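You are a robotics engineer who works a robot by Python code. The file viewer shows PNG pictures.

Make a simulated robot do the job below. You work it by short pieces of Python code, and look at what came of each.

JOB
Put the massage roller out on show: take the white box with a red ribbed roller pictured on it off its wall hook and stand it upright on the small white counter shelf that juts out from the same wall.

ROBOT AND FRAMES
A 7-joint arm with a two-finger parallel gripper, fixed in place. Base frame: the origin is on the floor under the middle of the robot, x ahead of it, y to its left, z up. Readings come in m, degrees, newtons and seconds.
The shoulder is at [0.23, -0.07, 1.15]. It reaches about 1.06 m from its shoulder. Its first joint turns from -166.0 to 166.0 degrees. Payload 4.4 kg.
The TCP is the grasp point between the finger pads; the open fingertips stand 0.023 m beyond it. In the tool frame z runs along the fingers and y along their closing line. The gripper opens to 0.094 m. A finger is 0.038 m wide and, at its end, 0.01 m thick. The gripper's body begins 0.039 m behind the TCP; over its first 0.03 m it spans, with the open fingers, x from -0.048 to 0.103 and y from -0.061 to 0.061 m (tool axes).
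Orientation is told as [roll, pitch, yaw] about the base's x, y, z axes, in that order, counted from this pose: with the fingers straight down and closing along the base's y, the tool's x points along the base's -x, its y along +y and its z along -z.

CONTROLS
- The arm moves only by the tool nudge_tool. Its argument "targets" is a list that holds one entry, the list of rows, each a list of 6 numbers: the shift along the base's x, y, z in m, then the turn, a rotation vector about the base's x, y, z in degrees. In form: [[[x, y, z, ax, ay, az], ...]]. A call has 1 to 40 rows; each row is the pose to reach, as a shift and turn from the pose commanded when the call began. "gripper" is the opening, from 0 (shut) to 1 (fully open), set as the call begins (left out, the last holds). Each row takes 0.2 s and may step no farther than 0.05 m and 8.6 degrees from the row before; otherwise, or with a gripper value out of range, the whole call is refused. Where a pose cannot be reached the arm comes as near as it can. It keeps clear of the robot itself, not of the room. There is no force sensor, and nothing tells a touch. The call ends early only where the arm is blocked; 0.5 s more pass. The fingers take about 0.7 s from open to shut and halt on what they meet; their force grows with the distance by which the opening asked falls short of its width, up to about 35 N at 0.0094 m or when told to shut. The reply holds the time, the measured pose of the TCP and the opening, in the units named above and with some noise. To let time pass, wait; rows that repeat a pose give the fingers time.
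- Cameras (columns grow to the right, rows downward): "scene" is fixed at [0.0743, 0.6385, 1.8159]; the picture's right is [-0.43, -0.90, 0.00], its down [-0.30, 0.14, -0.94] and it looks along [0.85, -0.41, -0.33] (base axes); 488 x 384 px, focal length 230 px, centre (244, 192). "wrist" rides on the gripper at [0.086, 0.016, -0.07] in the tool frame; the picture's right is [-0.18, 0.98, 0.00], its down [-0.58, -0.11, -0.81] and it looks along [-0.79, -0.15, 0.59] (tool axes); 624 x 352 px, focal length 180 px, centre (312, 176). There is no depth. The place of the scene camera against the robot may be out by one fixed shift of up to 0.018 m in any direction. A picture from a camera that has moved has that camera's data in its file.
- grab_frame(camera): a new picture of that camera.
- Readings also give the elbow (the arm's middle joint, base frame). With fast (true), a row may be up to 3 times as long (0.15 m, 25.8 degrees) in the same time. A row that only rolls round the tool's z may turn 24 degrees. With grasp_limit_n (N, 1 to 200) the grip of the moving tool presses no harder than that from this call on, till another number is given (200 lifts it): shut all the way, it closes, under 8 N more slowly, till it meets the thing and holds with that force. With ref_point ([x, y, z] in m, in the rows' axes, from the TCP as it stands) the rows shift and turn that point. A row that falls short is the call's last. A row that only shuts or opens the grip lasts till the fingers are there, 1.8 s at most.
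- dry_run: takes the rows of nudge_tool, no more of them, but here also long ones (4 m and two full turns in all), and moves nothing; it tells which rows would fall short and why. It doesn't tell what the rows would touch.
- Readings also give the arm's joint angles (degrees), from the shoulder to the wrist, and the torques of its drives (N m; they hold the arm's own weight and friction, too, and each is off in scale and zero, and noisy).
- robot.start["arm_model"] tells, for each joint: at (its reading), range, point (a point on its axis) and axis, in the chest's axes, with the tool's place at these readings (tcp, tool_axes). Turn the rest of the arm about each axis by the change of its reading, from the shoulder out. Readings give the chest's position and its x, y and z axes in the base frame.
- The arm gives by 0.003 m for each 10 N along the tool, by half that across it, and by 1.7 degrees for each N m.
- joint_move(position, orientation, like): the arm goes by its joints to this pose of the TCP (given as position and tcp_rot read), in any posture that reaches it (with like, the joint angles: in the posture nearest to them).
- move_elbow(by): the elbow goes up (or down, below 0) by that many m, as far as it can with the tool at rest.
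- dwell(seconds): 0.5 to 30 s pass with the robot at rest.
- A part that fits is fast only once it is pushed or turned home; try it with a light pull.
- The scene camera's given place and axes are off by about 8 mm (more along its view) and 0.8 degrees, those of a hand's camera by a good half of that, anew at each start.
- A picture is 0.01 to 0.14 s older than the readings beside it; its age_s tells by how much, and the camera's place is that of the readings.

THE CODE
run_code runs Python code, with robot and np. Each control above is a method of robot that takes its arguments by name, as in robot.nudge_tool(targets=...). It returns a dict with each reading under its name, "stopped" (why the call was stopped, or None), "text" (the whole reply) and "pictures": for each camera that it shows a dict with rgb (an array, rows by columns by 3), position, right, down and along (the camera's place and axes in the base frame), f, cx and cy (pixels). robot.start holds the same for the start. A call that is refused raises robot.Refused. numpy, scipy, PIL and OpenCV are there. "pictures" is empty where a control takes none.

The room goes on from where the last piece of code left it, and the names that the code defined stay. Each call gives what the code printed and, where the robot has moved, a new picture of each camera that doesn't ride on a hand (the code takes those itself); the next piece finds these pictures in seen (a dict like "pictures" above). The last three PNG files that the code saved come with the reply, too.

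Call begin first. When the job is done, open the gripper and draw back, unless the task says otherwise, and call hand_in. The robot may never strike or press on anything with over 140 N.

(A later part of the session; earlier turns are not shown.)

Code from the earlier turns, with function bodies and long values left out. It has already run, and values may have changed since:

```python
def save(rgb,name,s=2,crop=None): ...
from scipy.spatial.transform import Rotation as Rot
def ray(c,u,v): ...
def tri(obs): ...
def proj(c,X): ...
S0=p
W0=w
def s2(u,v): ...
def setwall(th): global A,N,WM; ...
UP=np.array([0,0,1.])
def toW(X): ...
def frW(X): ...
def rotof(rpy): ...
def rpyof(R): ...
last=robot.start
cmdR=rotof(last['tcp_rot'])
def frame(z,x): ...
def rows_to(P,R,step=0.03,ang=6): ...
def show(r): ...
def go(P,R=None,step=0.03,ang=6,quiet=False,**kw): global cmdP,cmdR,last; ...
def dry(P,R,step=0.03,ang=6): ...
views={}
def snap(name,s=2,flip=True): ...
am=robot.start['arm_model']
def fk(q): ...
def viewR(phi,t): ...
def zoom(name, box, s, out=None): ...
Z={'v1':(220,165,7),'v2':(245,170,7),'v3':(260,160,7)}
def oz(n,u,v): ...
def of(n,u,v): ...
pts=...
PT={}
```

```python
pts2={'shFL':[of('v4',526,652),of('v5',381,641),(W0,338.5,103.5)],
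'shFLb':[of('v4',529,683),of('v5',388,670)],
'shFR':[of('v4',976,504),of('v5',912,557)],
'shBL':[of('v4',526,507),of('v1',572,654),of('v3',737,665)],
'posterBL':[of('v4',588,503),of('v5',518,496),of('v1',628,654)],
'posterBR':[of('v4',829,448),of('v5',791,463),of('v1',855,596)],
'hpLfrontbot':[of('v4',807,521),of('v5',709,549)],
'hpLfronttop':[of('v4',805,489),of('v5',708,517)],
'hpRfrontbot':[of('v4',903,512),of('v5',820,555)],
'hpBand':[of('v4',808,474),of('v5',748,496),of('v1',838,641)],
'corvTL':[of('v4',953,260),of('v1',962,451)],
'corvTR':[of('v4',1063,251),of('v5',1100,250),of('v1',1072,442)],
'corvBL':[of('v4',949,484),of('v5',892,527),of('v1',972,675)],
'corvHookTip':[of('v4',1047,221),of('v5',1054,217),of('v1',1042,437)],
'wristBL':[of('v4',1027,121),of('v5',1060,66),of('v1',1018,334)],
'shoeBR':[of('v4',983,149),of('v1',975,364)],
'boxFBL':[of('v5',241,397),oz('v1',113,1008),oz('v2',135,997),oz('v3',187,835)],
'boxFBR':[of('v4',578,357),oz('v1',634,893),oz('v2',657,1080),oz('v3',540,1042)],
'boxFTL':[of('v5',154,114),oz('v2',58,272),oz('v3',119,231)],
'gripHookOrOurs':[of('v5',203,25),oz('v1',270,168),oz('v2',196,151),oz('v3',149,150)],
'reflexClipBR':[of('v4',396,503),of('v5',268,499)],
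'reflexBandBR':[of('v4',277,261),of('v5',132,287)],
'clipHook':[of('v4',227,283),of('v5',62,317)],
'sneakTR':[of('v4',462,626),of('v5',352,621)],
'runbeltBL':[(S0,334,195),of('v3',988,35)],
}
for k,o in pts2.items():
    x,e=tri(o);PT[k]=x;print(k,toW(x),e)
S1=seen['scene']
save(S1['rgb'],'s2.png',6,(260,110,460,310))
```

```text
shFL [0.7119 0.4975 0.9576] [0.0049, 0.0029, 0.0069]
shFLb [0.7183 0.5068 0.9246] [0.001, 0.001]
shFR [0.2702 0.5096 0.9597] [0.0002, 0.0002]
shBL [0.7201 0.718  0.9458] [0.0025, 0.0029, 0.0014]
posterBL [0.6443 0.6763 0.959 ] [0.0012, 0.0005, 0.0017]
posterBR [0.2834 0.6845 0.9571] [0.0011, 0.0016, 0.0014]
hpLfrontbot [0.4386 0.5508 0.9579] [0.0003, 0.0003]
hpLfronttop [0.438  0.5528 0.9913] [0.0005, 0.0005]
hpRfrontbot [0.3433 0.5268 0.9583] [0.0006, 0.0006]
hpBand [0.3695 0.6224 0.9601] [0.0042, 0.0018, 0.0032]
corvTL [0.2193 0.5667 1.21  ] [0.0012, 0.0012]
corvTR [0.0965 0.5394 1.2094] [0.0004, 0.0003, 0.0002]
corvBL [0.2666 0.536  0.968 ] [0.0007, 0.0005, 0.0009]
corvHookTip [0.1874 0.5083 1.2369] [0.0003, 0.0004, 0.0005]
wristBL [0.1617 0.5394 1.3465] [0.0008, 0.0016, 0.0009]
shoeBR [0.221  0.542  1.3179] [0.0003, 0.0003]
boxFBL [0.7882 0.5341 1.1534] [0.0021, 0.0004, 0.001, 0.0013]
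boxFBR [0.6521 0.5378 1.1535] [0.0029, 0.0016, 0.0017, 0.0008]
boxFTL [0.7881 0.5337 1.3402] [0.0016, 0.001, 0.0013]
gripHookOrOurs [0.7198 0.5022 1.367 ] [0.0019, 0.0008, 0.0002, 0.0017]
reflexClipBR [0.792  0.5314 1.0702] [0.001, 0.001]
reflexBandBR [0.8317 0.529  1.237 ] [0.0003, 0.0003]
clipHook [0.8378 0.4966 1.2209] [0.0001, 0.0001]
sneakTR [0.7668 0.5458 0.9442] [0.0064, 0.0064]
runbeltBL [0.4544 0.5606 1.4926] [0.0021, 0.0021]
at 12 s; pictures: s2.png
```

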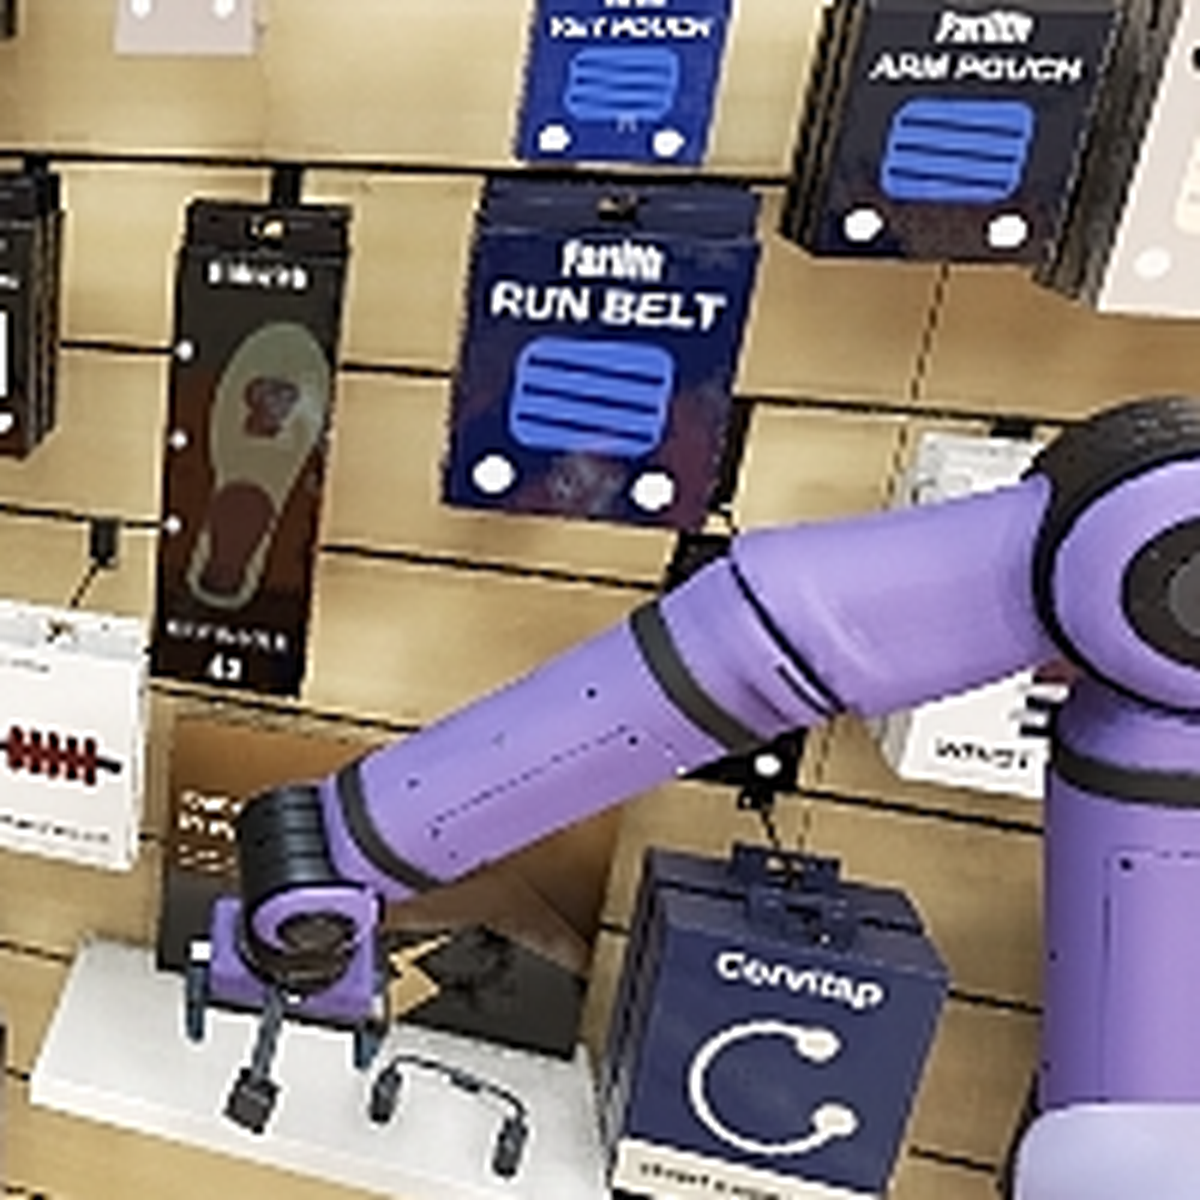

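```python
from scipy.optimize import least_squares
RG=np.array(am['range'])
def ik(P,R,q0,elbow=None,we=0.05):
    def f(q):
        p,r,pts=fk(q)
        e=[(p-P)*10,Rot.from_matrix(r@R.T).as_rotvec()*3,(q-np.array(q0))*1e-5]
        if elbow is not None:e.append((pts[3]-elbow)*we)
        return np.concatenate(e)
    s=least_squares(f,np.clip(q0,RG[:,0]+1,RG[:,1]-1),bounds=(RG[:,0],RG[:,1]))
    p,r,pts=fk(s.x);return s.x,np.linalg.norm(p-P),pts
def sideR(beta,psi=0,up=1):
    b=np.radians(beta);s=np.radians(psi);h=np.cos(s)*A+np.sin(s)*N
    return frame(h*np.cos(b)-UP*np.sin(b),UP*up)
rng=np.random.default_rng(0)
for name,Pw in [('pick',[0.675,0.554,1.195]),('place',[0.58,0.57,1.0])]:
  for el in [[0.25,0.35,1.6],[0.45,0.2,1.5],[0.55,0.15,1.3]]:
    sols=[]
    for k in range(8):
        q,e,pts=ik(frW(Pw),sideR(20),rng.uniform(RG[:,0]*0.7,RG[:,1]*0.7),frW(el))
        if e<0.002 and not any(np.abs(q-s).max()<8 for s in sols):
            sols.append(q);print(name,el,q.round(0),'elbow',toW(pts[3]).round(2),'wrist',toW(pts[5]).round(2))
```

```text
pick [0.25, 0.35, 1.6] [ -0.  25.   5. 117. 120.  43.  34.] elbow [0.28 0.37 1.55] wrist [0.51 0.55 1.26]
pick [0.25, 0.35, 1.6] [  50.   57.   79.  117. -164.   13.  -74.] elbow [0.12 0.61 1.4 ] wrist [0.51 0.55 1.26]
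pick [0.25, 0.35, 1.6] [   0.   25.    5.  117.  -61.  -43. -147.] elbow [0.28 0.38 1.55] wrist [0.51 0.55 1.26]
pick [0.45, 0.2, 1.5] [ -52.   42.  -64.  117.  -54.  -74. -124.] elbow [0.44 0.21 1.48] wrist [0.51 0.55 1.26]
pick [0.45, 0.2, 1.5] [-51.  42. -63. 117. 126.  74.  56.] elbow [0.44 0.21 1.48] wrist [0.51 0.55 1.26]
pick [0.45, 0.2, 1.5] [ 44.  43.  64. 117. -40. -17. 172.] elbow [0.16 0.54 1.48] wrist [0.51 0.55 1.26]
pick [0.55, 0.15, 1.3] [121. -71.  90. 117. 141.  98.  78.] elbow [0.55 0.14 1.3 ] wrist [0.51 0.55 1.26]
pick [0.55, 0.15, 1.3] [ -59.   71.  -90.  117.  -39.  -98. -102.] elbow [0.55 0.14 1.3 ] wrist [0.51 0.55 1.26]
pick [0.55, 0.15, 1.3] [-59.  71. -90. 117. 141.  98.  78.] elbow [0.55 0.14 1.3 ] wrist [0.51 0.55 1.26]
pick [0.55, 0.15, 1.3] [ 44.  43.  64. 117. -40. -17. 172.] elbow [0.16 0.54 1.48] wrist [0.51 0.55 1.26]
place [0.25, 0.35, 1.6] [ 33.  49.  33. 126. -53. -45. 172.] elbow [0.22 0.58 1.43] wrist [0.41 0.57 1.06]
place [0.25, 0.35, 1.6] [  3.  43.  -2. 126. 127.  65.  10.] elbow [0.35 0.47 1.46] wrist [0.41 0.57 1.06]
place [0.25, 0.35, 1.6] [   3.   43.   -3.  126.  -53.  -65. -170.] elbow [0.35 0.47 1.46] wrist [0.41 0.57 1.06]
place [0.25, 0.35, 1.6] [  61.   88.   76.  126. -164.   21. -107.] elbow [0.02 0.67 1.16] wrist [0.41 0.57 1.06]
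place [0.45, 0.2, 1.5] [ 33.  49.  33. 126. -53. -45. 172.] elbow [0.22 0.58 1.43] wrist [0.41 0.57 1.06]
place [0.45, 0.2, 1.5] [-31.  55. -43. 126. 134.  88.  30.] elbow [0.49 0.34 1.39] wrist [0.41 0.57 1.06]
place [0.45, 0.2, 1.5] [ -31.   55.  -43.  126.  -46.  -88. -150.] elbow [0.49 0.34 1.39] wrist [0.41 0.57 1.06]
place [0.55, 0.15, 1.3] [-46.  74. -65. 126. 147. 105.  50.] elbow [0.57 0.24 1.26] wrist [0.41 0.57 1.06]
place [0.55, 0.15, 1.3] [ -46.   74.  -65.  126.  -33. -105. -129.] elbow [0.57 0.24 1.26] wrist [0.41 0.57 1.06]
place [0.55, 0.15, 1.3] [ 33.  49.  33. 126. -53. -45. 172.] elbow [0.22 0.58 1.43] wrist [0.41 0.57 1.06]
place [0.55, 0.15, 1.3] [ 134.  -74.  114.  126.  -33. -105. -129.] elbow [0.57 0.24 1.26] wrist [0.41 0.57 1.06]
place [0.55, 0.15, 1.3] [  61.   88.   76.  126. -164.   21. -107.] elbow [0.02 0.67 1.16] wrist [0.41 0.57 1.06]
at 12 s; pictures: none, as the robot has not moved
```

```python
go(frW([0.55,0.15,1.35]),cmdR)
Ps=frW([0.66,-0.02,1.55])
los=frW([0.58,-0.02,1.58])-np.array(S0['position']);los/=np.linalg.norm(los)
z=A-los*(A@los);z/=np.linalg.norm(z);x=np.cross(los,z)
Rs=np.column_stack([x,los,z]);print(rpyof(Rs),toW(x))
for el in [[0.3,0.1,1.55],[0.45,0.0,1.3]]:
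    q,e,pts=ik(Ps,Rs,[-51,42,-63,117,126,74,56],frW(el));print(q.round(0),e,toW(pts[3]),toW(pts[5]))
```

```text
t 14.5 W [0.5498 0.1483 1.3489] rot [0.1, -24.8, -40.0] open 0.0939 stop None
  q [-36.1, 0.9, 27.2, 109.7, -25.3, 76.9, 110.7] elbowW [0.1593 0.1992 1.615 ] tq [0.27, -12.37, -1.03, -11.68, -0.41, 0.3, -0.01]
  err 0.0021 0.22
[-99.6593  58.0973 135.    ] [-0.      0.5285  0.8489]
[ 24. -30.  71. 110. 164.  19.  76.] 6.283602126163783e-06 [ 0.0708 -0.0115  1.5587] [0.4855 0.0053 1.5343]
[ 66. -84.  38. 110. 135.  68. 167.] 8.743521243068787e-06 [ 0.2996 -0.2098  1.231 ] [0.4855 0.0053 1.5343]
at 14 s; pictures: scene
```

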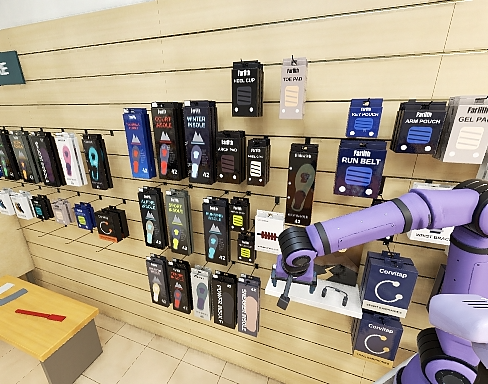

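```python
Ps=frW([0.56,-0.06,1.50])
los=frW([0.54,-0.02,1.57])-np.array(S0['position']);los/=np.linalg.norm(los)
x=-A+los*(A@los);x/=np.linalg.norm(x);y=-los;z=np.cross(x,y)
Rs=np.column_stack([x,y,z]);print(toW(z),rpyof(Rs))
r=dry(Ps,Rs)
if 'every row is in reach' in r['text']:
    go(Ps,Rs)
    c=robot.grab_frame(camera='scene')['pictures']['scene'];Ssil=c
    uv=proj(c,last['position']);print(uv)
    save(c['rgb'],'sil.png',7,(int(uv[0])-60,int(uv[1])-130,int(uv[0])+80,int(uv[1])+30))
```

```text
[-0.     -0.5443 -0.8389] [32.8969 -2.4766 48.8218]
every row is in reach
t 18.6 W [ 0.5585 -0.0622  1.5018] rot [33.0, -2.5, 49.1] open 0.0939 stop None
  q [-41.7, 3.2, 26.8, 87.8, 29.5, 76.8, 14.7] elbowW [0.1775 0.1974 1.6148] tq [0.82, -14.98, -1.0, -11.62, 0.65, -0.24, -0.01]
  err 0.0032 0.3
[277.4801 293.4648]
at 19 s; pictures: scene, sil.png
```

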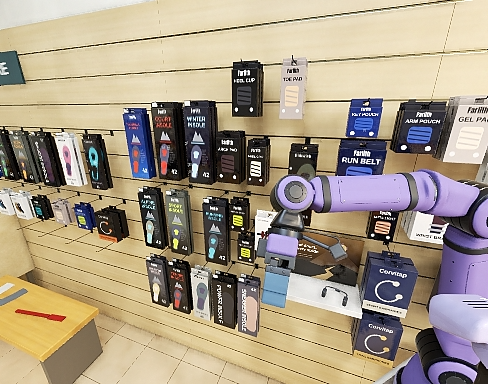

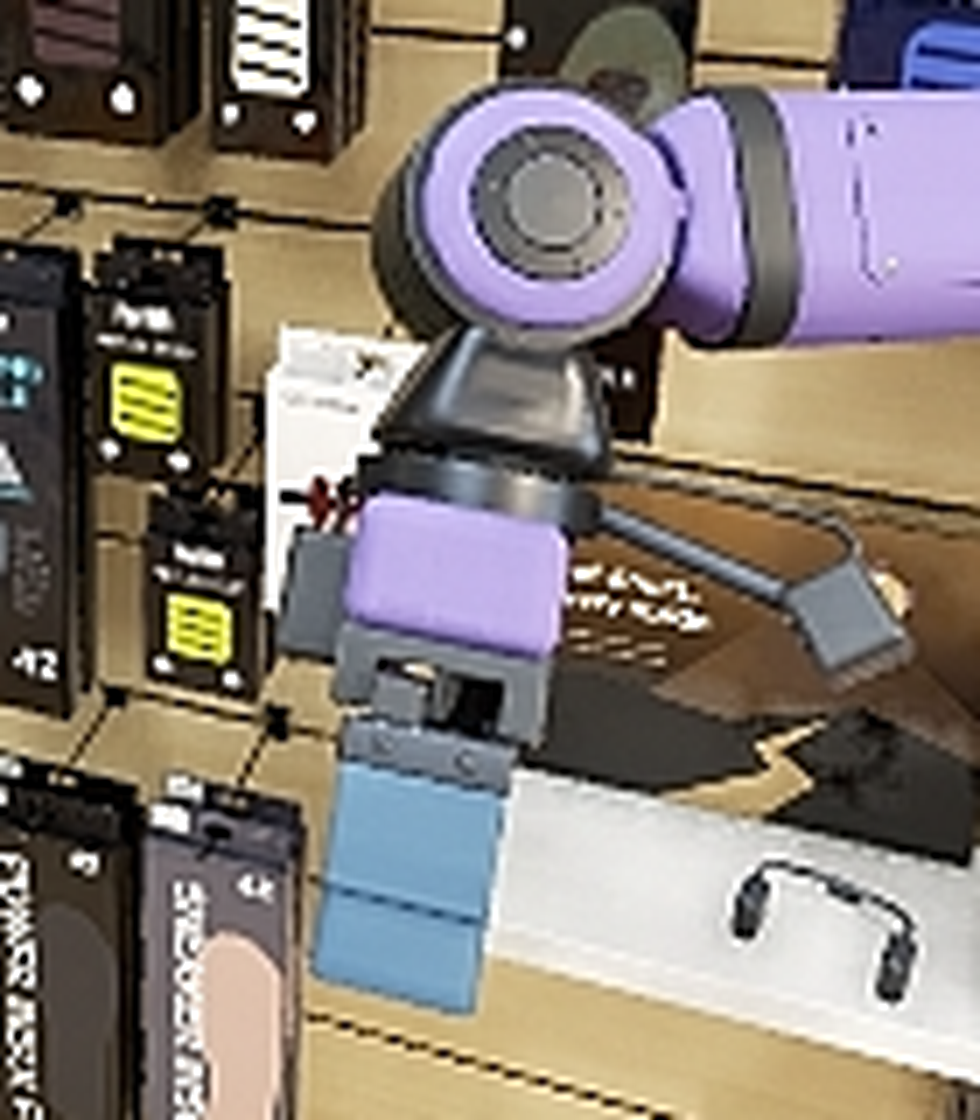

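```python
Pm=np.array(last['position']);Rm=rotof(last['tcp_rot'])
x0,y0=int(uv[0])-60,int(uv[1])-130
def bp(u,v,yy):
    o,d=ray(Ssil,x0+u/7,y0+v/7);o=Rm.T@(o-Pm);d=Rm.T@d;t=(yy-o[1])/d[1];return (o+t*d)[[0,2]]
for n,u,v,yy in [('tipL',313,975,0.055),('tipR',472,1015,0.055),('blockLo',275,650,0.02),('blockHi',297,530,0.02),('railL',332,700,0.055),('railR',540,745,0.055),('purpL',362,495,0.05),('purpR',568,530,0.05),('camR',912,645,0.016),('camTop',858,558,0.016),('camBot',840,688,0.016),('camL',785,600,0.016),('cable',835,520,0.016),('coneL',372,435,0),('coneR',610,460,0),('wristL',372,235,0),('wristTop',545,82,0.0),('wristC',550,200,0.04)]:
    print(n,bp(u,v,yy))
```

```text
tipL [-0.0208  0.009 ]
tipR [0.0158 0.0091]
blockLo [-0.0469 -0.059 ]
blockHi [-0.0463 -0.0907]
railL [-0.0263 -0.0518]
railR [ 0.0229 -0.0513]
purpL [-0.0274 -0.1011]
purpR [ 0.023  -0.1013]
camR [ 0.1088 -0.0899]
camTop [ 0.0946 -0.1087]
camBot [ 0.0932 -0.0764]
camL [ 0.0784 -0.0952]
cable [ 0.0883 -0.1172]
coneL [-0.0326 -0.1208]
coneR [ 0.0324 -0.1246]
wristL [-0.0417 -0.178 ]
wristTop [ 0.001 -0.23 ]
wristC [ 0.0078 -0.1849]
at 19 s; pictures: none, as the robot has not moved
```

```python
R1=sideR(10)
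for Pw,el in [([0.64,0.22,1.25],[0.35,0.0,1.5]),([0.62,0.38,1.19],[0.42,0.1,1.48]),([0.60,0.554,1.185],[0.42,0.2,1.48]),([0.673,0.554,1.185],[0.45,0.2,1.48])]:
    q,e,pts=ik(frW(Pw),R1,[-51,42,-63,117,126,74,56],frW(el));print(Pw,q.round(0),round(e,4),toW(pts[3]).round(2),toW(pts[5]).round(2))
Pst=frW([0.72,0.22,1.27])
qA,e,pts=ik(Pst,R1,[-51,42,-63,117,126,74,56],frW([0.38,0.05,1.5]));print(qA.round(0),e)
qc=np.array(last['joint angles'])
for s in np.linspace(0,1,9):
    p_,r_,pts=fk(qc+(qA-qc)*s);print(toW(p_).round(2),toW(pts[3]).round(2),toW(pts[5]).round(2))
```

```text
[0.64, 0.22, 1.25] [-115.   38.  -89.  141.  155.   58.   51.] 0.0 [ 0.25 -0.05  1.52] [0.47 0.22 1.28]
[0.62, 0.38, 1.19] [-79.  41. -74. 141. 146.  82.  47.] 0.0 [0.4  0.07 1.49] [0.45 0.38 1.22]
[0.6, 0.554, 1.185] [-48.  43. -64. 127. 133.  90.  46.] 0.0 [0.44 0.23 1.48] [0.43 0.55 1.22]
[0.673, 0.554, 1.185] [-49.  45. -60. 119. 137.  83.  50.] 0.0 [0.46 0.22 1.47] [0.5  0.55 1.22]
[-105.   33.  -77.  129.  157.   48.   46.] 3.2933190872168254e-06
[ 0.56 -0.06  1.5 ] [0.18 0.2  1.61] [0.56 0.03 1.65]
[ 0.59 -0.07  1.46] [0.21 0.19 1.61] [0.6  0.06 1.58]
[ 0.63 -0.06  1.41] [0.24 0.18 1.6 ] [0.63 0.09 1.51]
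[ 0.67 -0.05  1.37] [0.26 0.17 1.59] [0.65 0.11 1.44]
[ 0.7  -0.02  1.32] [0.28 0.14 1.58] [0.65 0.14 1.38]
[0.73 0.03 1.28] [0.29 0.11 1.57] [0.63 0.16 1.34]
[0.75 0.08 1.26] [0.3  0.08 1.56] [0.61 0.18 1.31]
[0.74 0.15 1.25] [0.29 0.04 1.55] [0.58 0.2  1.3 ]
[0.72 0.22 1.27] [0.28 0.   1.53] [0.55 0.22 1.3 ]
at 19 s; pictures: none, as the robot has not moved
```

```python
r=robot.joint_move(position=[float(v) for v in Pst],orientation=[float(v) for v in rpyof(R1)],like=[float(v) for v in qA]);last=r
show(r);print(r['text'])
print(np.degrees(Rot.from_matrix(rotof(r['tcp_rot'])@R1.T).magnitude()))
cmdP=Pst.copy();cmdR=R1
```

```text
Traceback (most recent call last):
  File "code15", line 2, in <module>
    r=robot.joint_move(position=[float(v) for v in Pst],orientation=[float(v) for v in rpyof(R1)],like=[float(v) for v in qA]);last=r
Refused: it found no way there; nothing moved
at 19 s; pictures: scene
```

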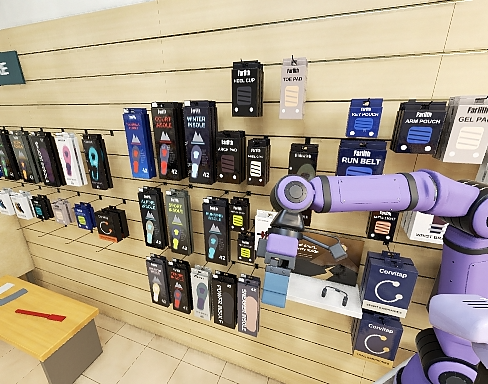

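```python
save(seen['scene']['rgb'],'s2.png',6,(360,160,488,384))
for Pw in ([0.72,0.22,1.27],[0.75,0.30,1.27],[0.62,0.38,1.19]):
    r=robot.dry_run(targets=[rows_to(frW(Pw),R1,0.04,8)]);print(Pw,r['text'])
print(Rot.from_matrix(R1@cmdR.T).as_rotvec(degrees=True))
```

```text
[0.72, 0.22, 1.27] every row is in reach
[0.75, 0.3, 1.27] every row is in reach
[0.62, 0.38, 1.19] every row is in reach
[  44.473   100.6519 -119.414 ]
at 19 s; pictures: scene, s2.png
```

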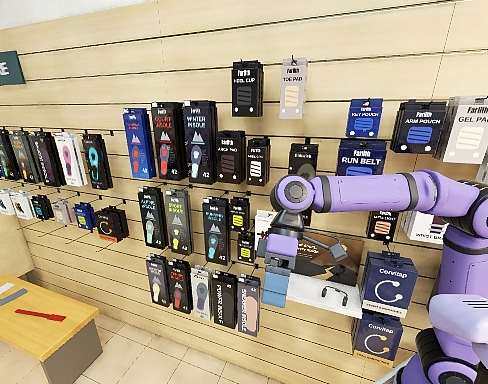

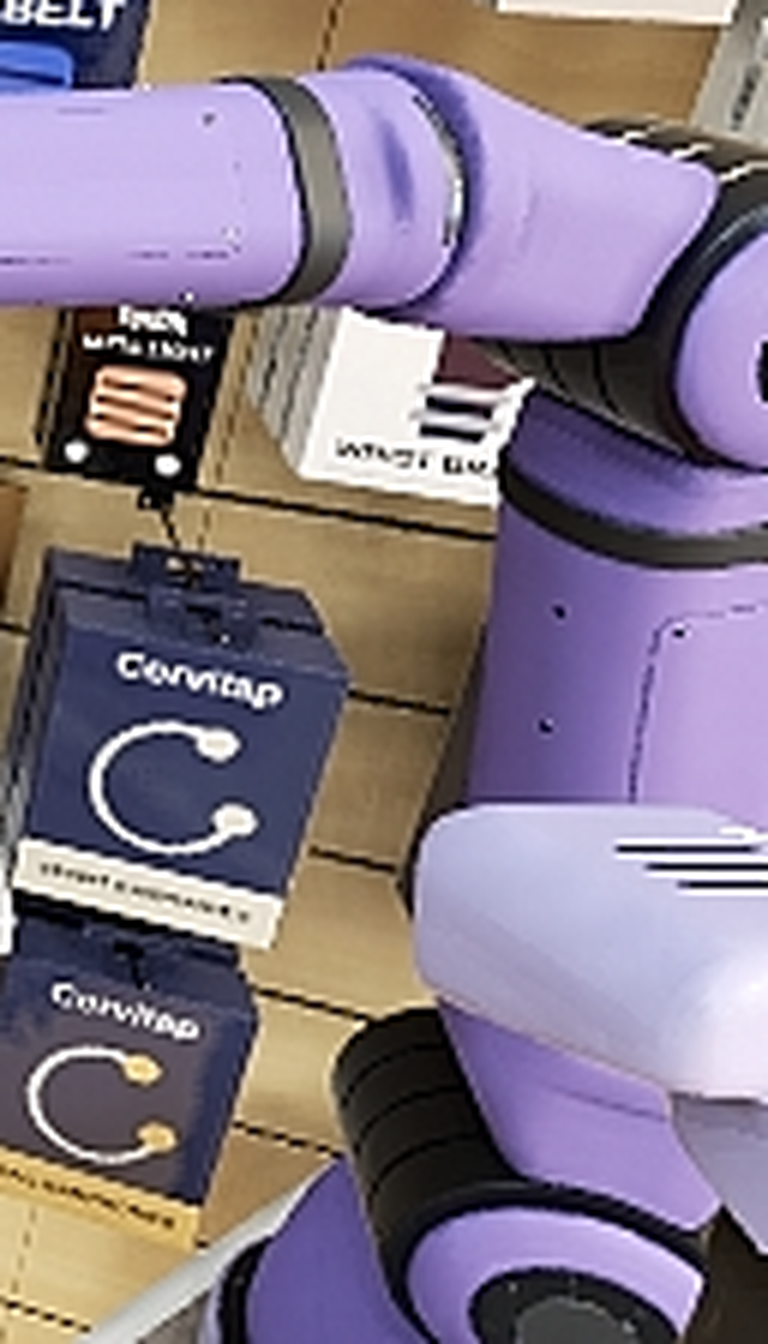

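```python
Pst=frW([0.78,0.28,1.27])
qA,e,pts=ik(Pst,R1,[-51,42,-63,117,126,74,56],frW([0.40,0.12,1.52]));print(qA.round(0),e)
for s in np.linspace(0,1,9):
    p_,r_,pts=fk(qc+(qA-qc)*s);print(toW(p_).round(2),toW(pts[3]).round(2),toW(pts[5]).round(2))
try:
    r=robot.joint_move(position=[float(v) for v in Pst],orientation=[float(v) for v in rpyof(R1)],like=[float(v) for v in qA]);last=r
    show(r)
    print(np.degrees(Rot.from_matrix(rotof(r['tcp_rot'])@R1.T).magnitude()))
    cmdP=Pst.copy();cmdR=R1
except robot.Refused as ex: print('refused',ex)
```

```text
[-83.  29. -57. 119. 154.  46.  41.] 2.1407449215487273e-06
[ 0.56 -0.06  1.5 ] [0.18 0.2  1.61] [0.56 0.03 1.65]
[ 0.59 -0.06  1.47] [0.21 0.2  1.61] [0.6  0.07 1.59]
[ 0.64 -0.05  1.44] [0.23 0.19 1.6 ] [0.63 0.1  1.53]
[ 0.68 -0.03  1.41] [0.26 0.18 1.59] [0.65 0.13 1.48]
[0.73 0.01 1.37] [0.28 0.17 1.59] [0.66 0.17 1.42]
[0.77 0.06 1.34] [0.3  0.16 1.58] [0.66 0.2  1.38]
[0.79 0.13 1.3 ] [0.31 0.14 1.57] [0.65 0.23 1.34]
[0.8  0.2  1.28] [0.32 0.11 1.56] [0.63 0.26 1.31]
[0.78 0.28 1.27] [0.33 0.09 1.55] [0.61 0.28 1.3 ]
t 22.5 W [0.7801 0.2794 1.2696] rot [-0.9, 79.8, -135.8] open 0.0939 stop None
  q [-81.1, 27.6, -54.3, 119.3, 154.8, 45.0, 38.6] elbowW [0.3252 0.1016 1.551 ] tq [0.21, -20.47, -6.47, -9.25, 0.59, 0.93, -0.07]
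0.2689104388244921
at 23 s; pictures: scene
```

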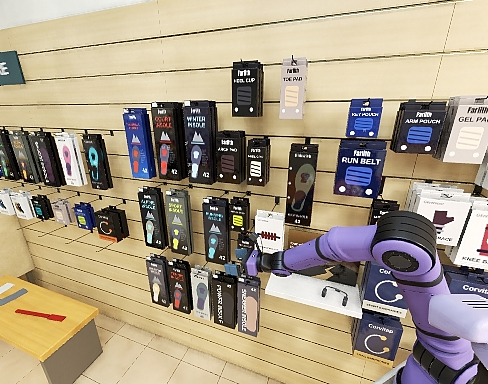

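```python
dry(frW([0.60,0.554,1.185]),R1)
go(frW([0.66,0.37,1.21]),R1)
go(frW([0.60,0.44,1.185]),R1)
snap('v6',flip=False)
```

```text
every row is in reach
t 24.1 W [0.6598 0.3699 1.2103] rot [-0.7, 79.9, -135.6] open 0.0939 stop None
  q [-70.8, 26.7, -57.1, 135.4, 146.8, 65.7, 35.0] elbowW [0.3359 0.1444 1.5554] tq [0.52, -17.92, -5.76, -7.33, 0.54, 1.01, -0.02]
  err 0.0004 0.18
t 25.4 W [0.5992 0.4393 1.1845] rot [-0.4, 79.8, -135.4] open 0.0939 stop None
  q [-59.1, 30.3, -58.8, 138.9, 137.9, 78.6, 35.4] elbowW [0.3696 0.1867 1.5421] tq [0.11, -19.09, -5.76, -6.25, 0.74, 0.95, 0.0]
  err 0.0012 0.21
at 25 s; pictures: scene, v6.png
```

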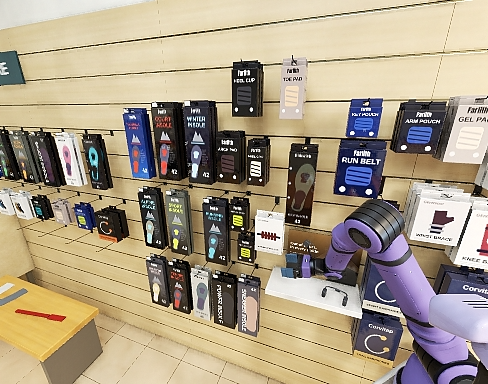

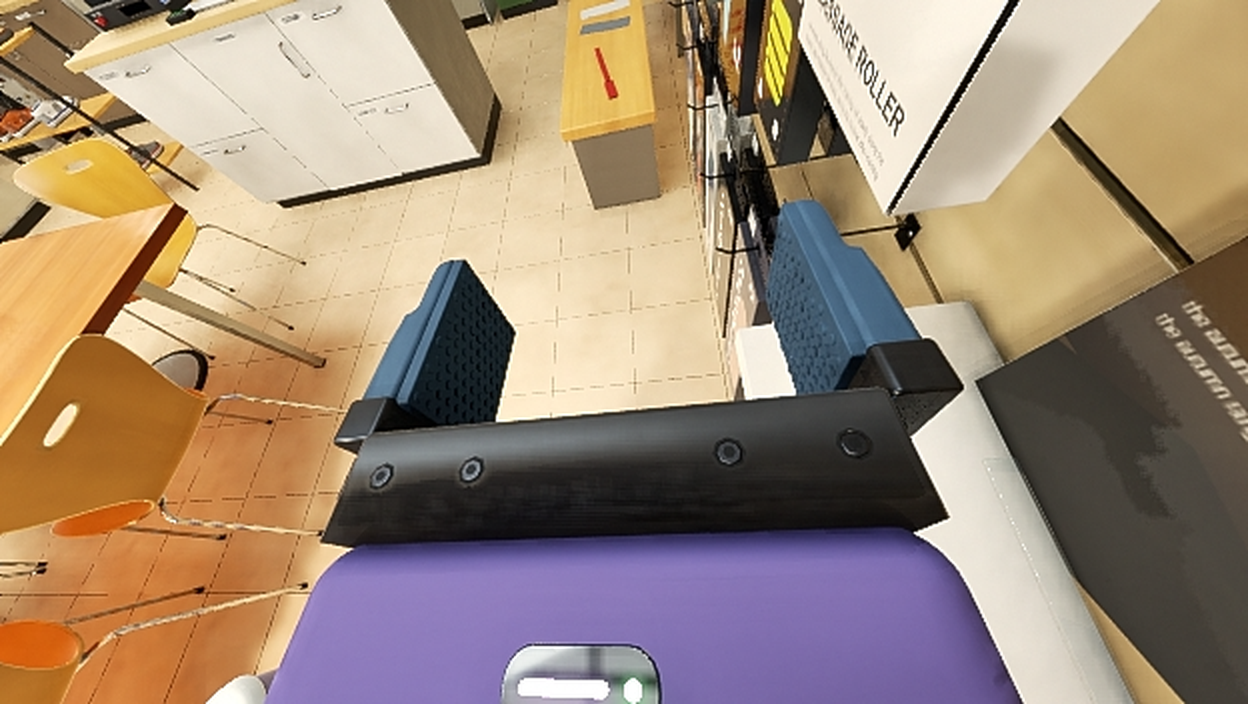

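```python
go(frW([0.60,0.554,1.182]),R1,step=0.02)
snap('v7',flip=False)
for n in ('v6','v7'):
    print(n,[ (k,(proj(views[n],PT[k])*2).round(0)) for k in ('FBR','BBR','FBL','posterBL','shFL','shBL')])
save(seen['scene']['rgb'],'s2.png',6,(240,170,400,320))
c=robot.grab_frame(camera='scene')['pictures']['scene'];save(c['rgb'],'s2.png',6,(240,170,400,320))
```

```text
t 27.0 W [0.5993 0.5529 1.1819] rot [-0.7, 79.8, -135.6] open 0.0939 stop None
  q [-43.9, 38.0, -57.8, 127.7, 130.4, 85.9, 42.1] elbowW [0.4171 0.2529 1.5048] tq [1.08, -22.11, -7.45, -6.18, 0.79, 1.01, -0.04]
  err 0.0013 0.25
v6 [('FBR', array([871., 236.])), ('BBR', array([961., 224.])), ('FBL', array([788.,  60.])), ('posterBL', array([957., 384.])), ('shFL', array([722., 338.])), ('shBL', array([962., 309.]))]
v7 [('FBR', array([601., 270.])), ('BBR', array([676., 261.])), ('FBL', array([599.,  96.])), ('posterBL', array([812., 395.])), ('shFL', array([609., 349.])), ('shBL', array([833., 322.]))]
at 27 s; pictures: scene, v7.png, s2.png
```

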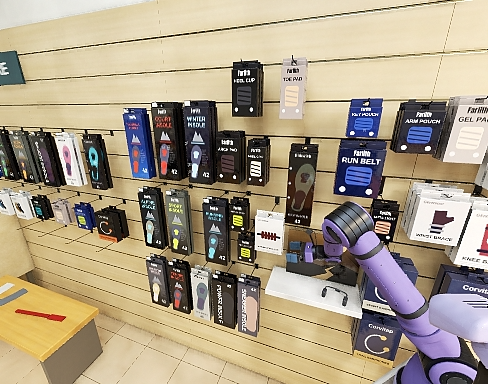

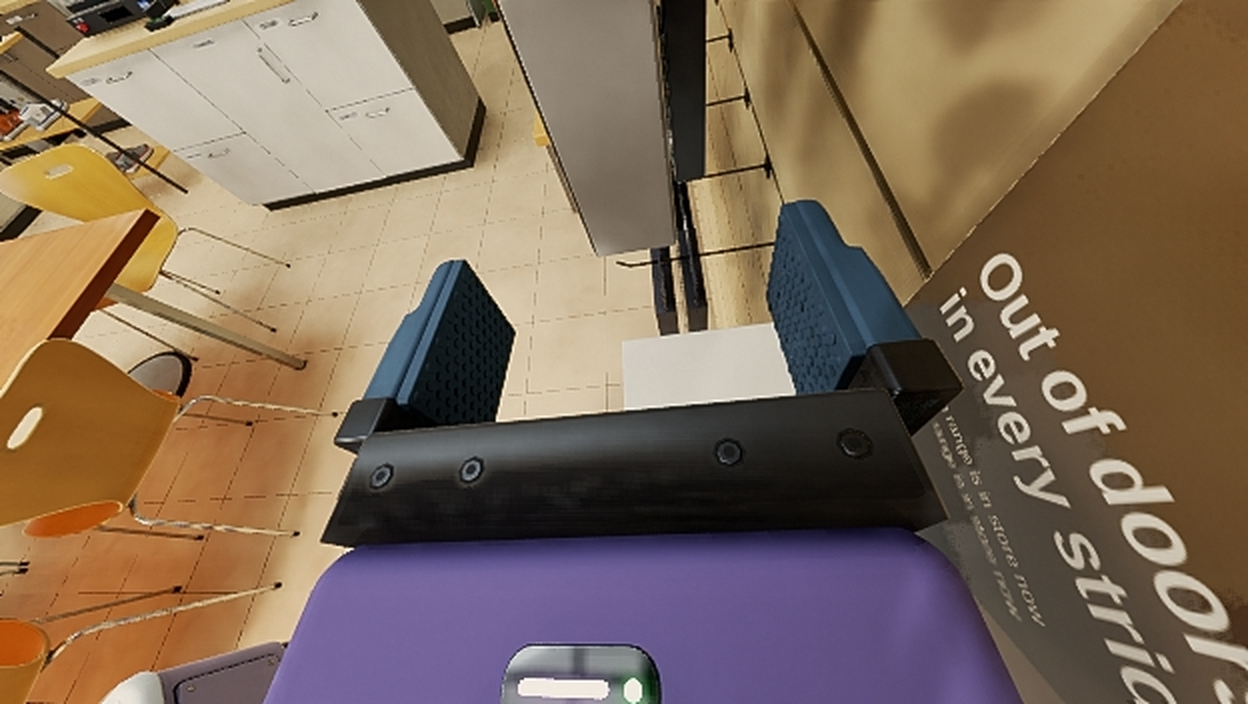

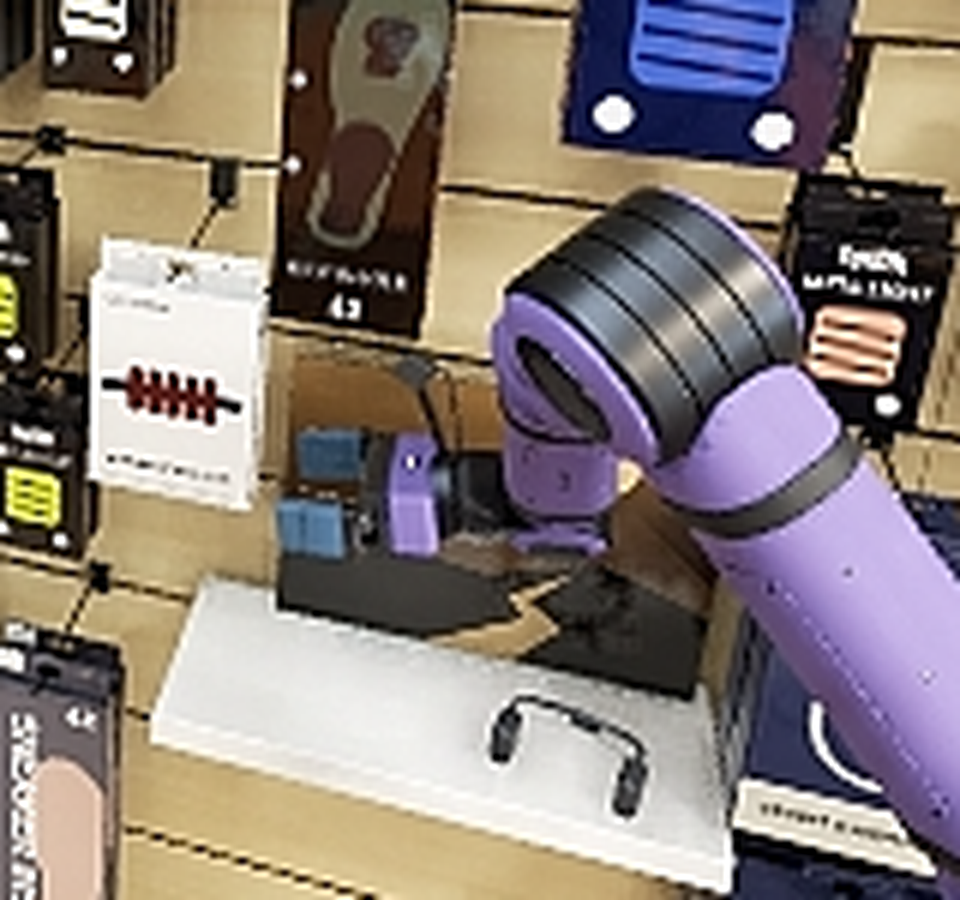

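```python
def ou(n,u,v): return (views[n],u/2,v/2)
OBS={k:list(v) for k,v in pts.items()} if isinstance(pts,dict) else {}
OBS={'FBR':[oz('v1',634,893),oz('v2',657,1080),oz('v3',540,1042),of('v4',578,357),ou('v6',891,214),ou('v7',598,255)],
'FBL':[oz('v1',113,1008),oz('v2',135,997),oz('v3',187,835),of('v5',241,397),ou('v6',799,37)],
'FTR':[oz('v1',556,228),oz('v2',548,233),oz('v3',452,243)],
'FTL':[oz('v2',58,272),oz('v3',119,231),of('v5',154,114)],
'BBR':[oz('v2',690,985),oz('v3',626,963),ou('v6',985,201),ou('v7',675,246)],
'tip':[oz('v1',270,168),oz('v2',196,151),oz('v3',149,150),of('v5',203,25)],
'bend':[oz('v1',280,203),oz('v2',236,190),oz('v3',198,181)],
'holeBL':[oz('v1',261,238),oz('v2',275,224),oz('v3',277,203)],
'holeBR':[oz('v1',343,227),oz('v2',348,217),oz('v3',329,203)],
'holeTR':[oz('v1',338,175),oz('v2',342,168),oz('v3',324,157)],
'rollL':[oz('v1',111,644),oz('v2',127,625),oz('v3',169,538),of('v5',214,260)],
'rollR':[oz('v1',556,565),oz('v2',553,641),oz('v3',461,630)],
'gripBL':[oz('v1',571,263),oz('v2',581,270),oz('v3',492,286)],
'plateT':[oz('v1',333,75),oz('v2',496,60)],
'posterTL':[of('v2',705,487),of('v3',758,473)],
'posterTR':[of('v1',842,423),of('v2',1165,485),(W0,157.5,136.5)],
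'sun':[of('v1',787,472),of('v2',1022,556),of('v5',718,311),(W0,208.5,136.5)],
'shFL':[of('v4',526,652),of('v5',381,641),ou('v6',735,330),ou('v7',622,342)],
'shFR':[of('v4',976,504),of('v5',912,557)],
'shBL':[of('v4',526,507),of('v1',572,654),of('v3',737,665),ou('v6',973,301)],
'posterBL':[of('v4',588,503),of('v5',518,496),of('v1',628,654),ou('v6',976,381),(W0,297,129)],
'posterBR':[of('v4',829,448),of('v5',791,463),of('v1',855,596),(W0,199,80)],
'hpL':[of('v4',807,521),of('v5',709,549)],
'hpR':[of('v4',903,512),of('v5',820,555)],
'corvTR':[of('v4',1063,251),of('v5',1100,250),of('v1',1072,442)],
'corvBL':[of('v4',949,484),of('v5',892,527),of('v1',972,675)],
'corvHookTip':[of('v4',1047,221),of('v5',1054,217),of('v1',1042,437),(W0,68,30)],
'wristBL':[of('v4',1027,121),of('v5',1060,66),of('v1',1018,334)],
'benchTool':[ou('v6',607,73),of('v3',294,640),(W0,495,143.5)],
'sneakHookPlate':[of('v4',433,549),of('v5',385,522),of('v3',669,640),ou('v6',907,232)],
}
keys=list(OBS)
def corr(c,prm):
    Rc=np.column_stack([c['right'],c['down'],c['along']]);Rn=Rc@Rot.from_rotvec(prm[3:6]).as_matrix()
    d=dict(c);d['position']=np.array(c['position'])+Rc@prm[:3];d['right'],d['down'],d['along']=Rn.T;d['f']=c['f']*(1+prm[6]);return d
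def resid(x):
    prm=x[:7];e=[]
    for i,k in enumerate(keys):
        for c,u,v in OBS[k]: e+=list(proj(corr(c,prm),x[7+3*i:10+3*i])-[u,v])
    return np.r_[e,prm[:3]/0.005*0.6,prm[3:6]/0.008*0.6,prm[6]/0.005*0.6]
x0_=np.r_[np.zeros(7),np.concatenate([tri(OBS[k])[0] for k in keys])]
s=least_squares(resid,x0_,loss='soft_l1',f_scale=1.0,x_scale=0.01)
PRM=s.x[:7];print(PRM[:3],np.degrees(PRM[3:6]),PRM[6],'rms',np.sqrt(np.mean(resid(x0_)**2)),np.sqrt(np.mean(s.fun**2)))
for i,k in enumerate(keys):
    PT[k]=s.x[7+3*i:10+3*i];print(k,toW(PT[k]),[round(float(np.linalg.norm(proj(corr(c,PRM),PT[k])-[u,v])),1) for c,u,v in OBS[k]])
```

```text
[0.0007 0.0014 0.0048] [-0.2865 -0.3701  0.2365] -0.004403564708842894 rms 1.6562711330039432 0.3831013381403675
FBR [0.6511 0.5385 1.1587] [0.9, 0.8, 1.1, 1.2, 1.1, 0.8]
FBL [0.7871 0.5381 1.1574] [0.5, 0.2, 0.6, 0.5, 0.1]
FTR [0.6505 0.5367 1.3423] [0.2, 0.2, 0.4]
FTL [0.787  0.5379 1.3433] [0.4, 0.3, 0.2]
BBR [0.65   0.5704 1.1586] [1.3, 1.3, 0.3, 0.5]
tip [0.7181 0.5049 1.3697] [0.3, 0.5, 0.3, 0.1]
bend [0.7186 0.5192 1.3599] [0.2, 0.1, 0.2]
holeBL [0.7292 0.5524 1.3487] [0.6, 0.0, 0.6]
holeBR [0.7075 0.552  1.3488] [0.5, 0.2, 0.6]
holeTR [0.7073 0.5518 1.3618] [0.3, 0.4, 0.2]
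rollL [0.7747 0.5346 1.253 ] [0.4, 0.1, 0.4, 0.2]
rollR [0.6612 0.5368 1.2521] [0.4, 0.4, 0.7]
gripBL [0.6467 0.5442 1.3318] [0.5, 0.3, 0.2]
plateT [0.7187 0.7062 1.3897] [0.0, 0.0]
posterTL [0.6404 0.6751 1.233 ] [0.1, 0.0]
posterTR [0.288  0.6759 1.2333] [0.7, 0.3, 0.4]
sun [0.3765 0.6834 1.1709] [0.3, 0.3, 0.4, 0.6]
shFL [0.7152 0.5093 0.9567] [0.6, 1.0, 0.6, 0.0]
shFR [0.2722 0.5093 0.9636] [0.3, 0.2]
shBL [0.7174 0.7146 0.9552] [0.3, 0.7, 0.6, 0.2]
posterBL [0.642  0.6822 0.9613] [0.3, 0.3, 0.6, 0.1, 0.6]
posterBR [0.2822 0.6853 0.9604] [0.6, 0.7, 0.6, 0.4]
hpL [0.438  0.5525 0.9613] [0.1, 0.1]
hpR [0.3436 0.5278 0.9615] [0.1, 0.1]
corvTR [0.1001 0.5363 1.2107] [0.8, 0.5, 0.7]
corvBL [0.2679 0.536  0.9716] [0.3, 0.4, 0.3]
corvHookTip [0.1915 0.5052 1.2377] [0.3, 0.4, 1.1, 0.2]
wristBL [0.1602 0.5383 1.3479] [0.6, 0.4, 0.7]
benchTool [2.3437 0.2676 0.4139] [1.0, 0.3, 0.7]
sneakHookPlate [0.8264 0.7103 0.9308] [0.4, 0.3, 0.9, 1.1]
at 27 s; pictures: none, as the robot has not moved
```

```python
go(frW([0.672,0.555,1.190]),R1,step=0.012)
snap('v8',flip=False)
def sc(name='s2.png',box=(240,170,360,320),s=7):
    c=robot.grab_frame(camera='scene')['pictures']['scene'];save(c['rgb'],name,s,box);return c
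sc()
```

```text
t 28.8 W [0.673  0.5541 1.1896] rot [-0.7, 79.8, -135.6] open 0.0939 stop None
  q [-45.7, 40.2, -54.9, 119.2, 134.3, 78.6, 46.8] elbowW [0.4342 0.2434 1.49  ] tq [0.19, -25.71, -8.18, -6.64, 0.85, 0.83, -0.09]
  err 0.0014 0.25
at 29 s; pictures: scene, v8.png, s2.png
```

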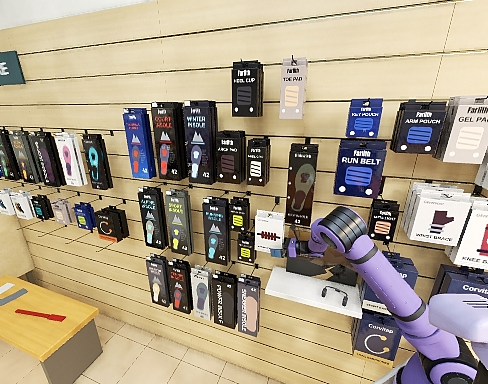

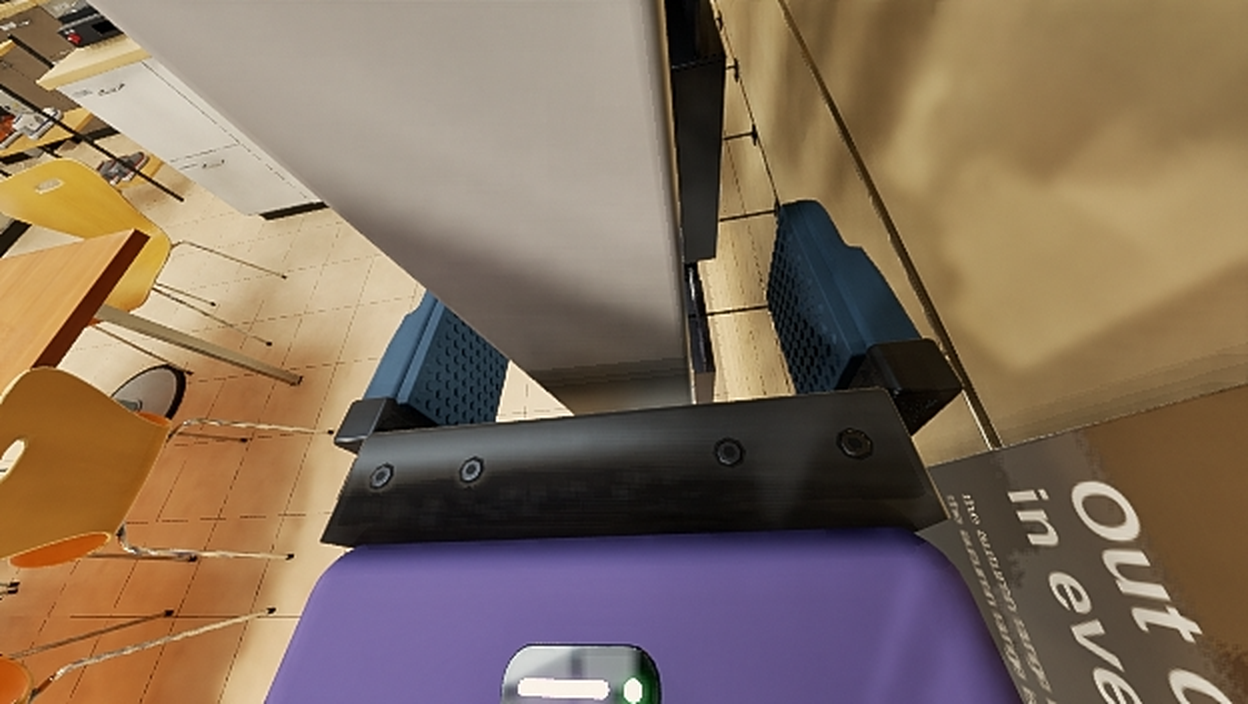

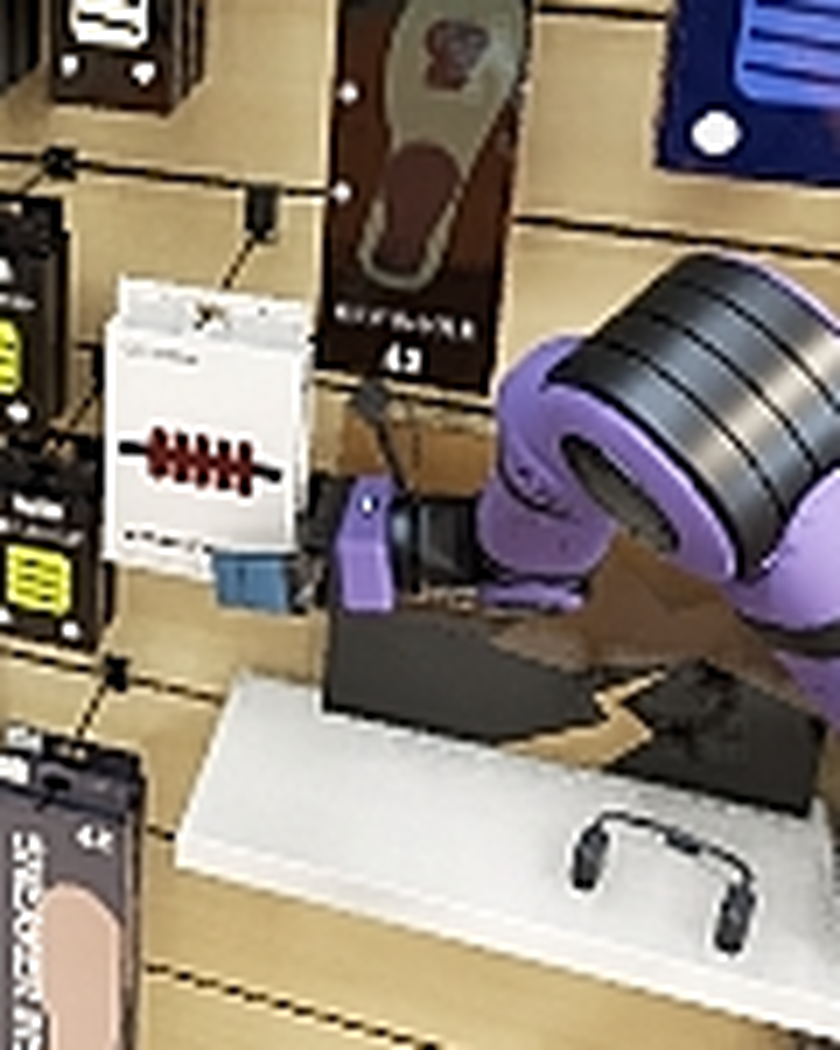

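```python
def grip(g,**kw):
    global last
    r=robot.nudge_tool(targets=[[[0,0,0,0,0,0]]*3],gripper=g,**kw);last=r;show(r);return r
grip(0.55)
grip(0.0,grasp_limit_n=20)
r=robot.dwell(seconds=0.6);show(r)
snap('v9',flip=False);sc();
```

```text
t 30.0 W [0.6717 0.5539 1.1906] rot [-1.1, 79.7, -136.0] open 0.0518 stop None
  q [-45.7, 40.2, -54.9, 119.3, 134.2, 78.6, 46.8] elbowW [0.4342 0.2434 1.49  ] tq [0.83, -25.19, -8.64, -7.15, 0.82, 0.86, -0.09]
t 31.6 W [0.6716 0.5539 1.1904] rot [-0.4, 79.9, -135.3] open 0.0345 stop None
  q [-45.6, 40.2, -54.8, 119.3, 134.4, 78.7, 46.5] elbowW [0.433  0.2423 1.4922] tq [0.97, -26.96, -8.31, -7.38, 1.03, 1.17, -0.03]
t 32.2 W [0.6715 0.554  1.1904] rot [-0.4, 79.9, -135.3] open 0.0345 stop None
  q [-45.6, 40.2, -54.8, 119.3, 134.4, 78.7, 46.5] elbowW [0.433  0.2423 1.4922] tq [0.48, -26.53, -8.54, -7.56, 1.07, 1.14, -0.04]
at 32 s; pictures: scene, v9.png, s2.png
```

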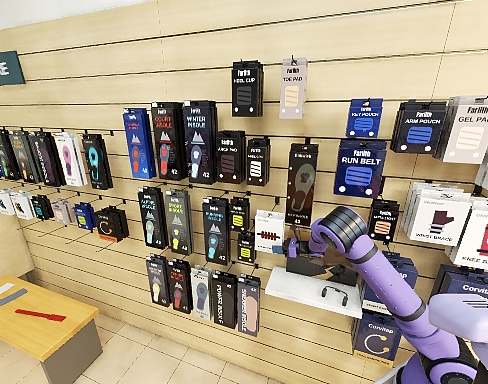

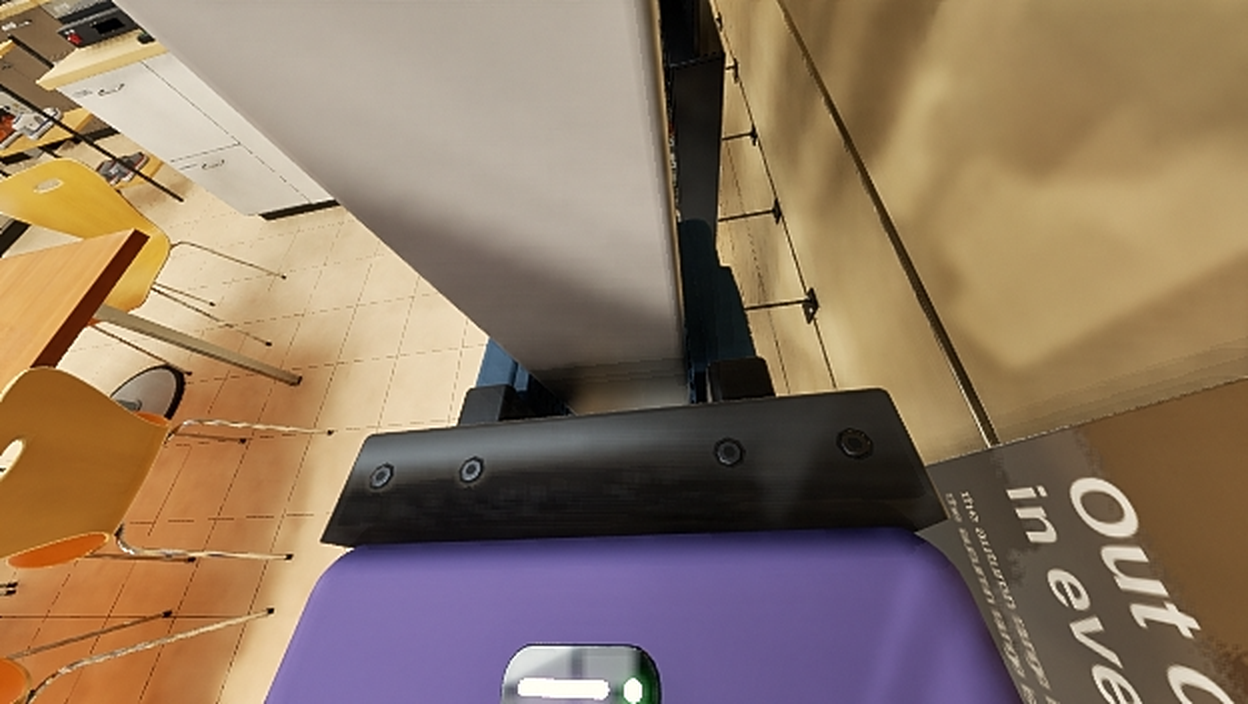

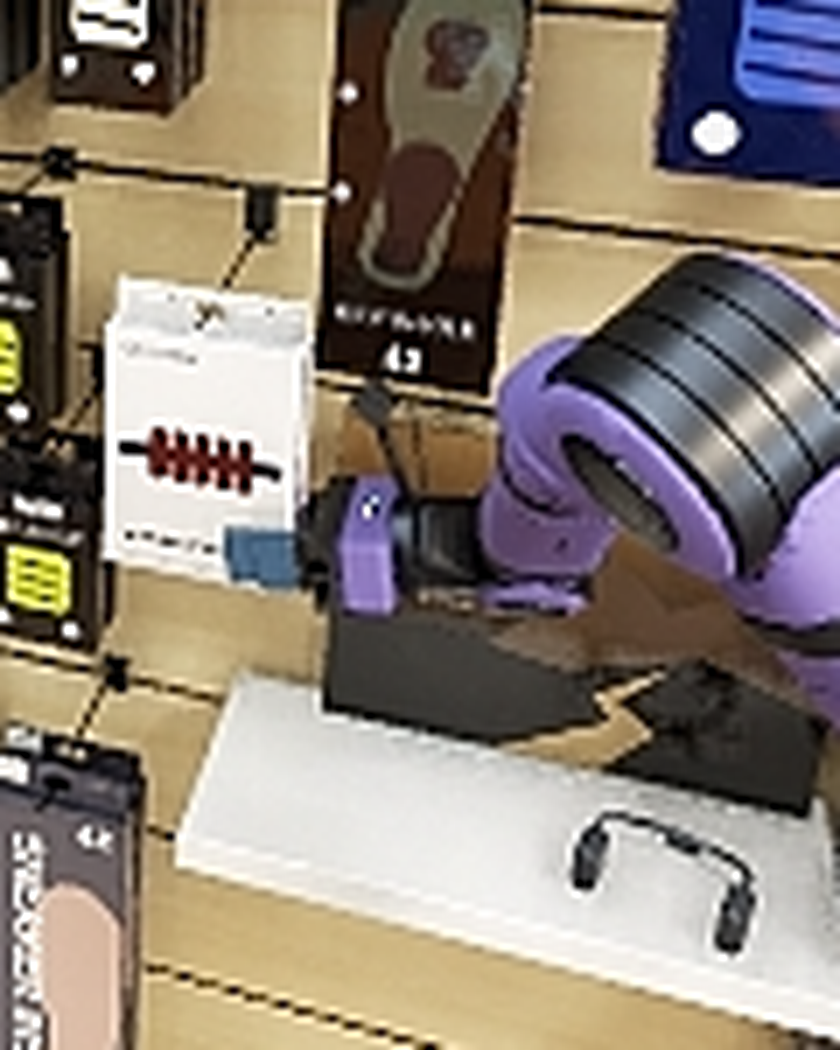

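```python
go(frW([0.672,0.555,1.195]),R1,step=0.003)
go(frW([0.671,0.528,1.195]),R1,step=0.005)
snap('v10',flip=False);sc();
```

```text
t 32.9 W [0.6725 0.5553 1.1943] rot [-0.5, 79.9, -135.4] open 0.0345 stop None
  q [-45.7, 39.6, -55.0, 119.2, 133.9, 78.3, 46.9] elbowW [0.4284 0.2429 1.4926] tq [0.25, -25.92, -8.51, -7.76, 1.04, 1.03, -0.02]
  err 0.0009 0.16
t 34.4 W [0.6709 0.5269 1.1944] rot [-0.4, 79.9, -135.4] open 0.0345 stop None
  q [-49.3, 38.1, -55.6, 122.2, 135.3, 77.2, 45.3] elbowW [0.4226 0.2212 1.5042] tq [0.82, -25.01, -8.54, -7.66, 0.92, 1.13, 0.04]
  err 0.0012 0.12
at 34 s; pictures: scene, v10.png, s2.png
```

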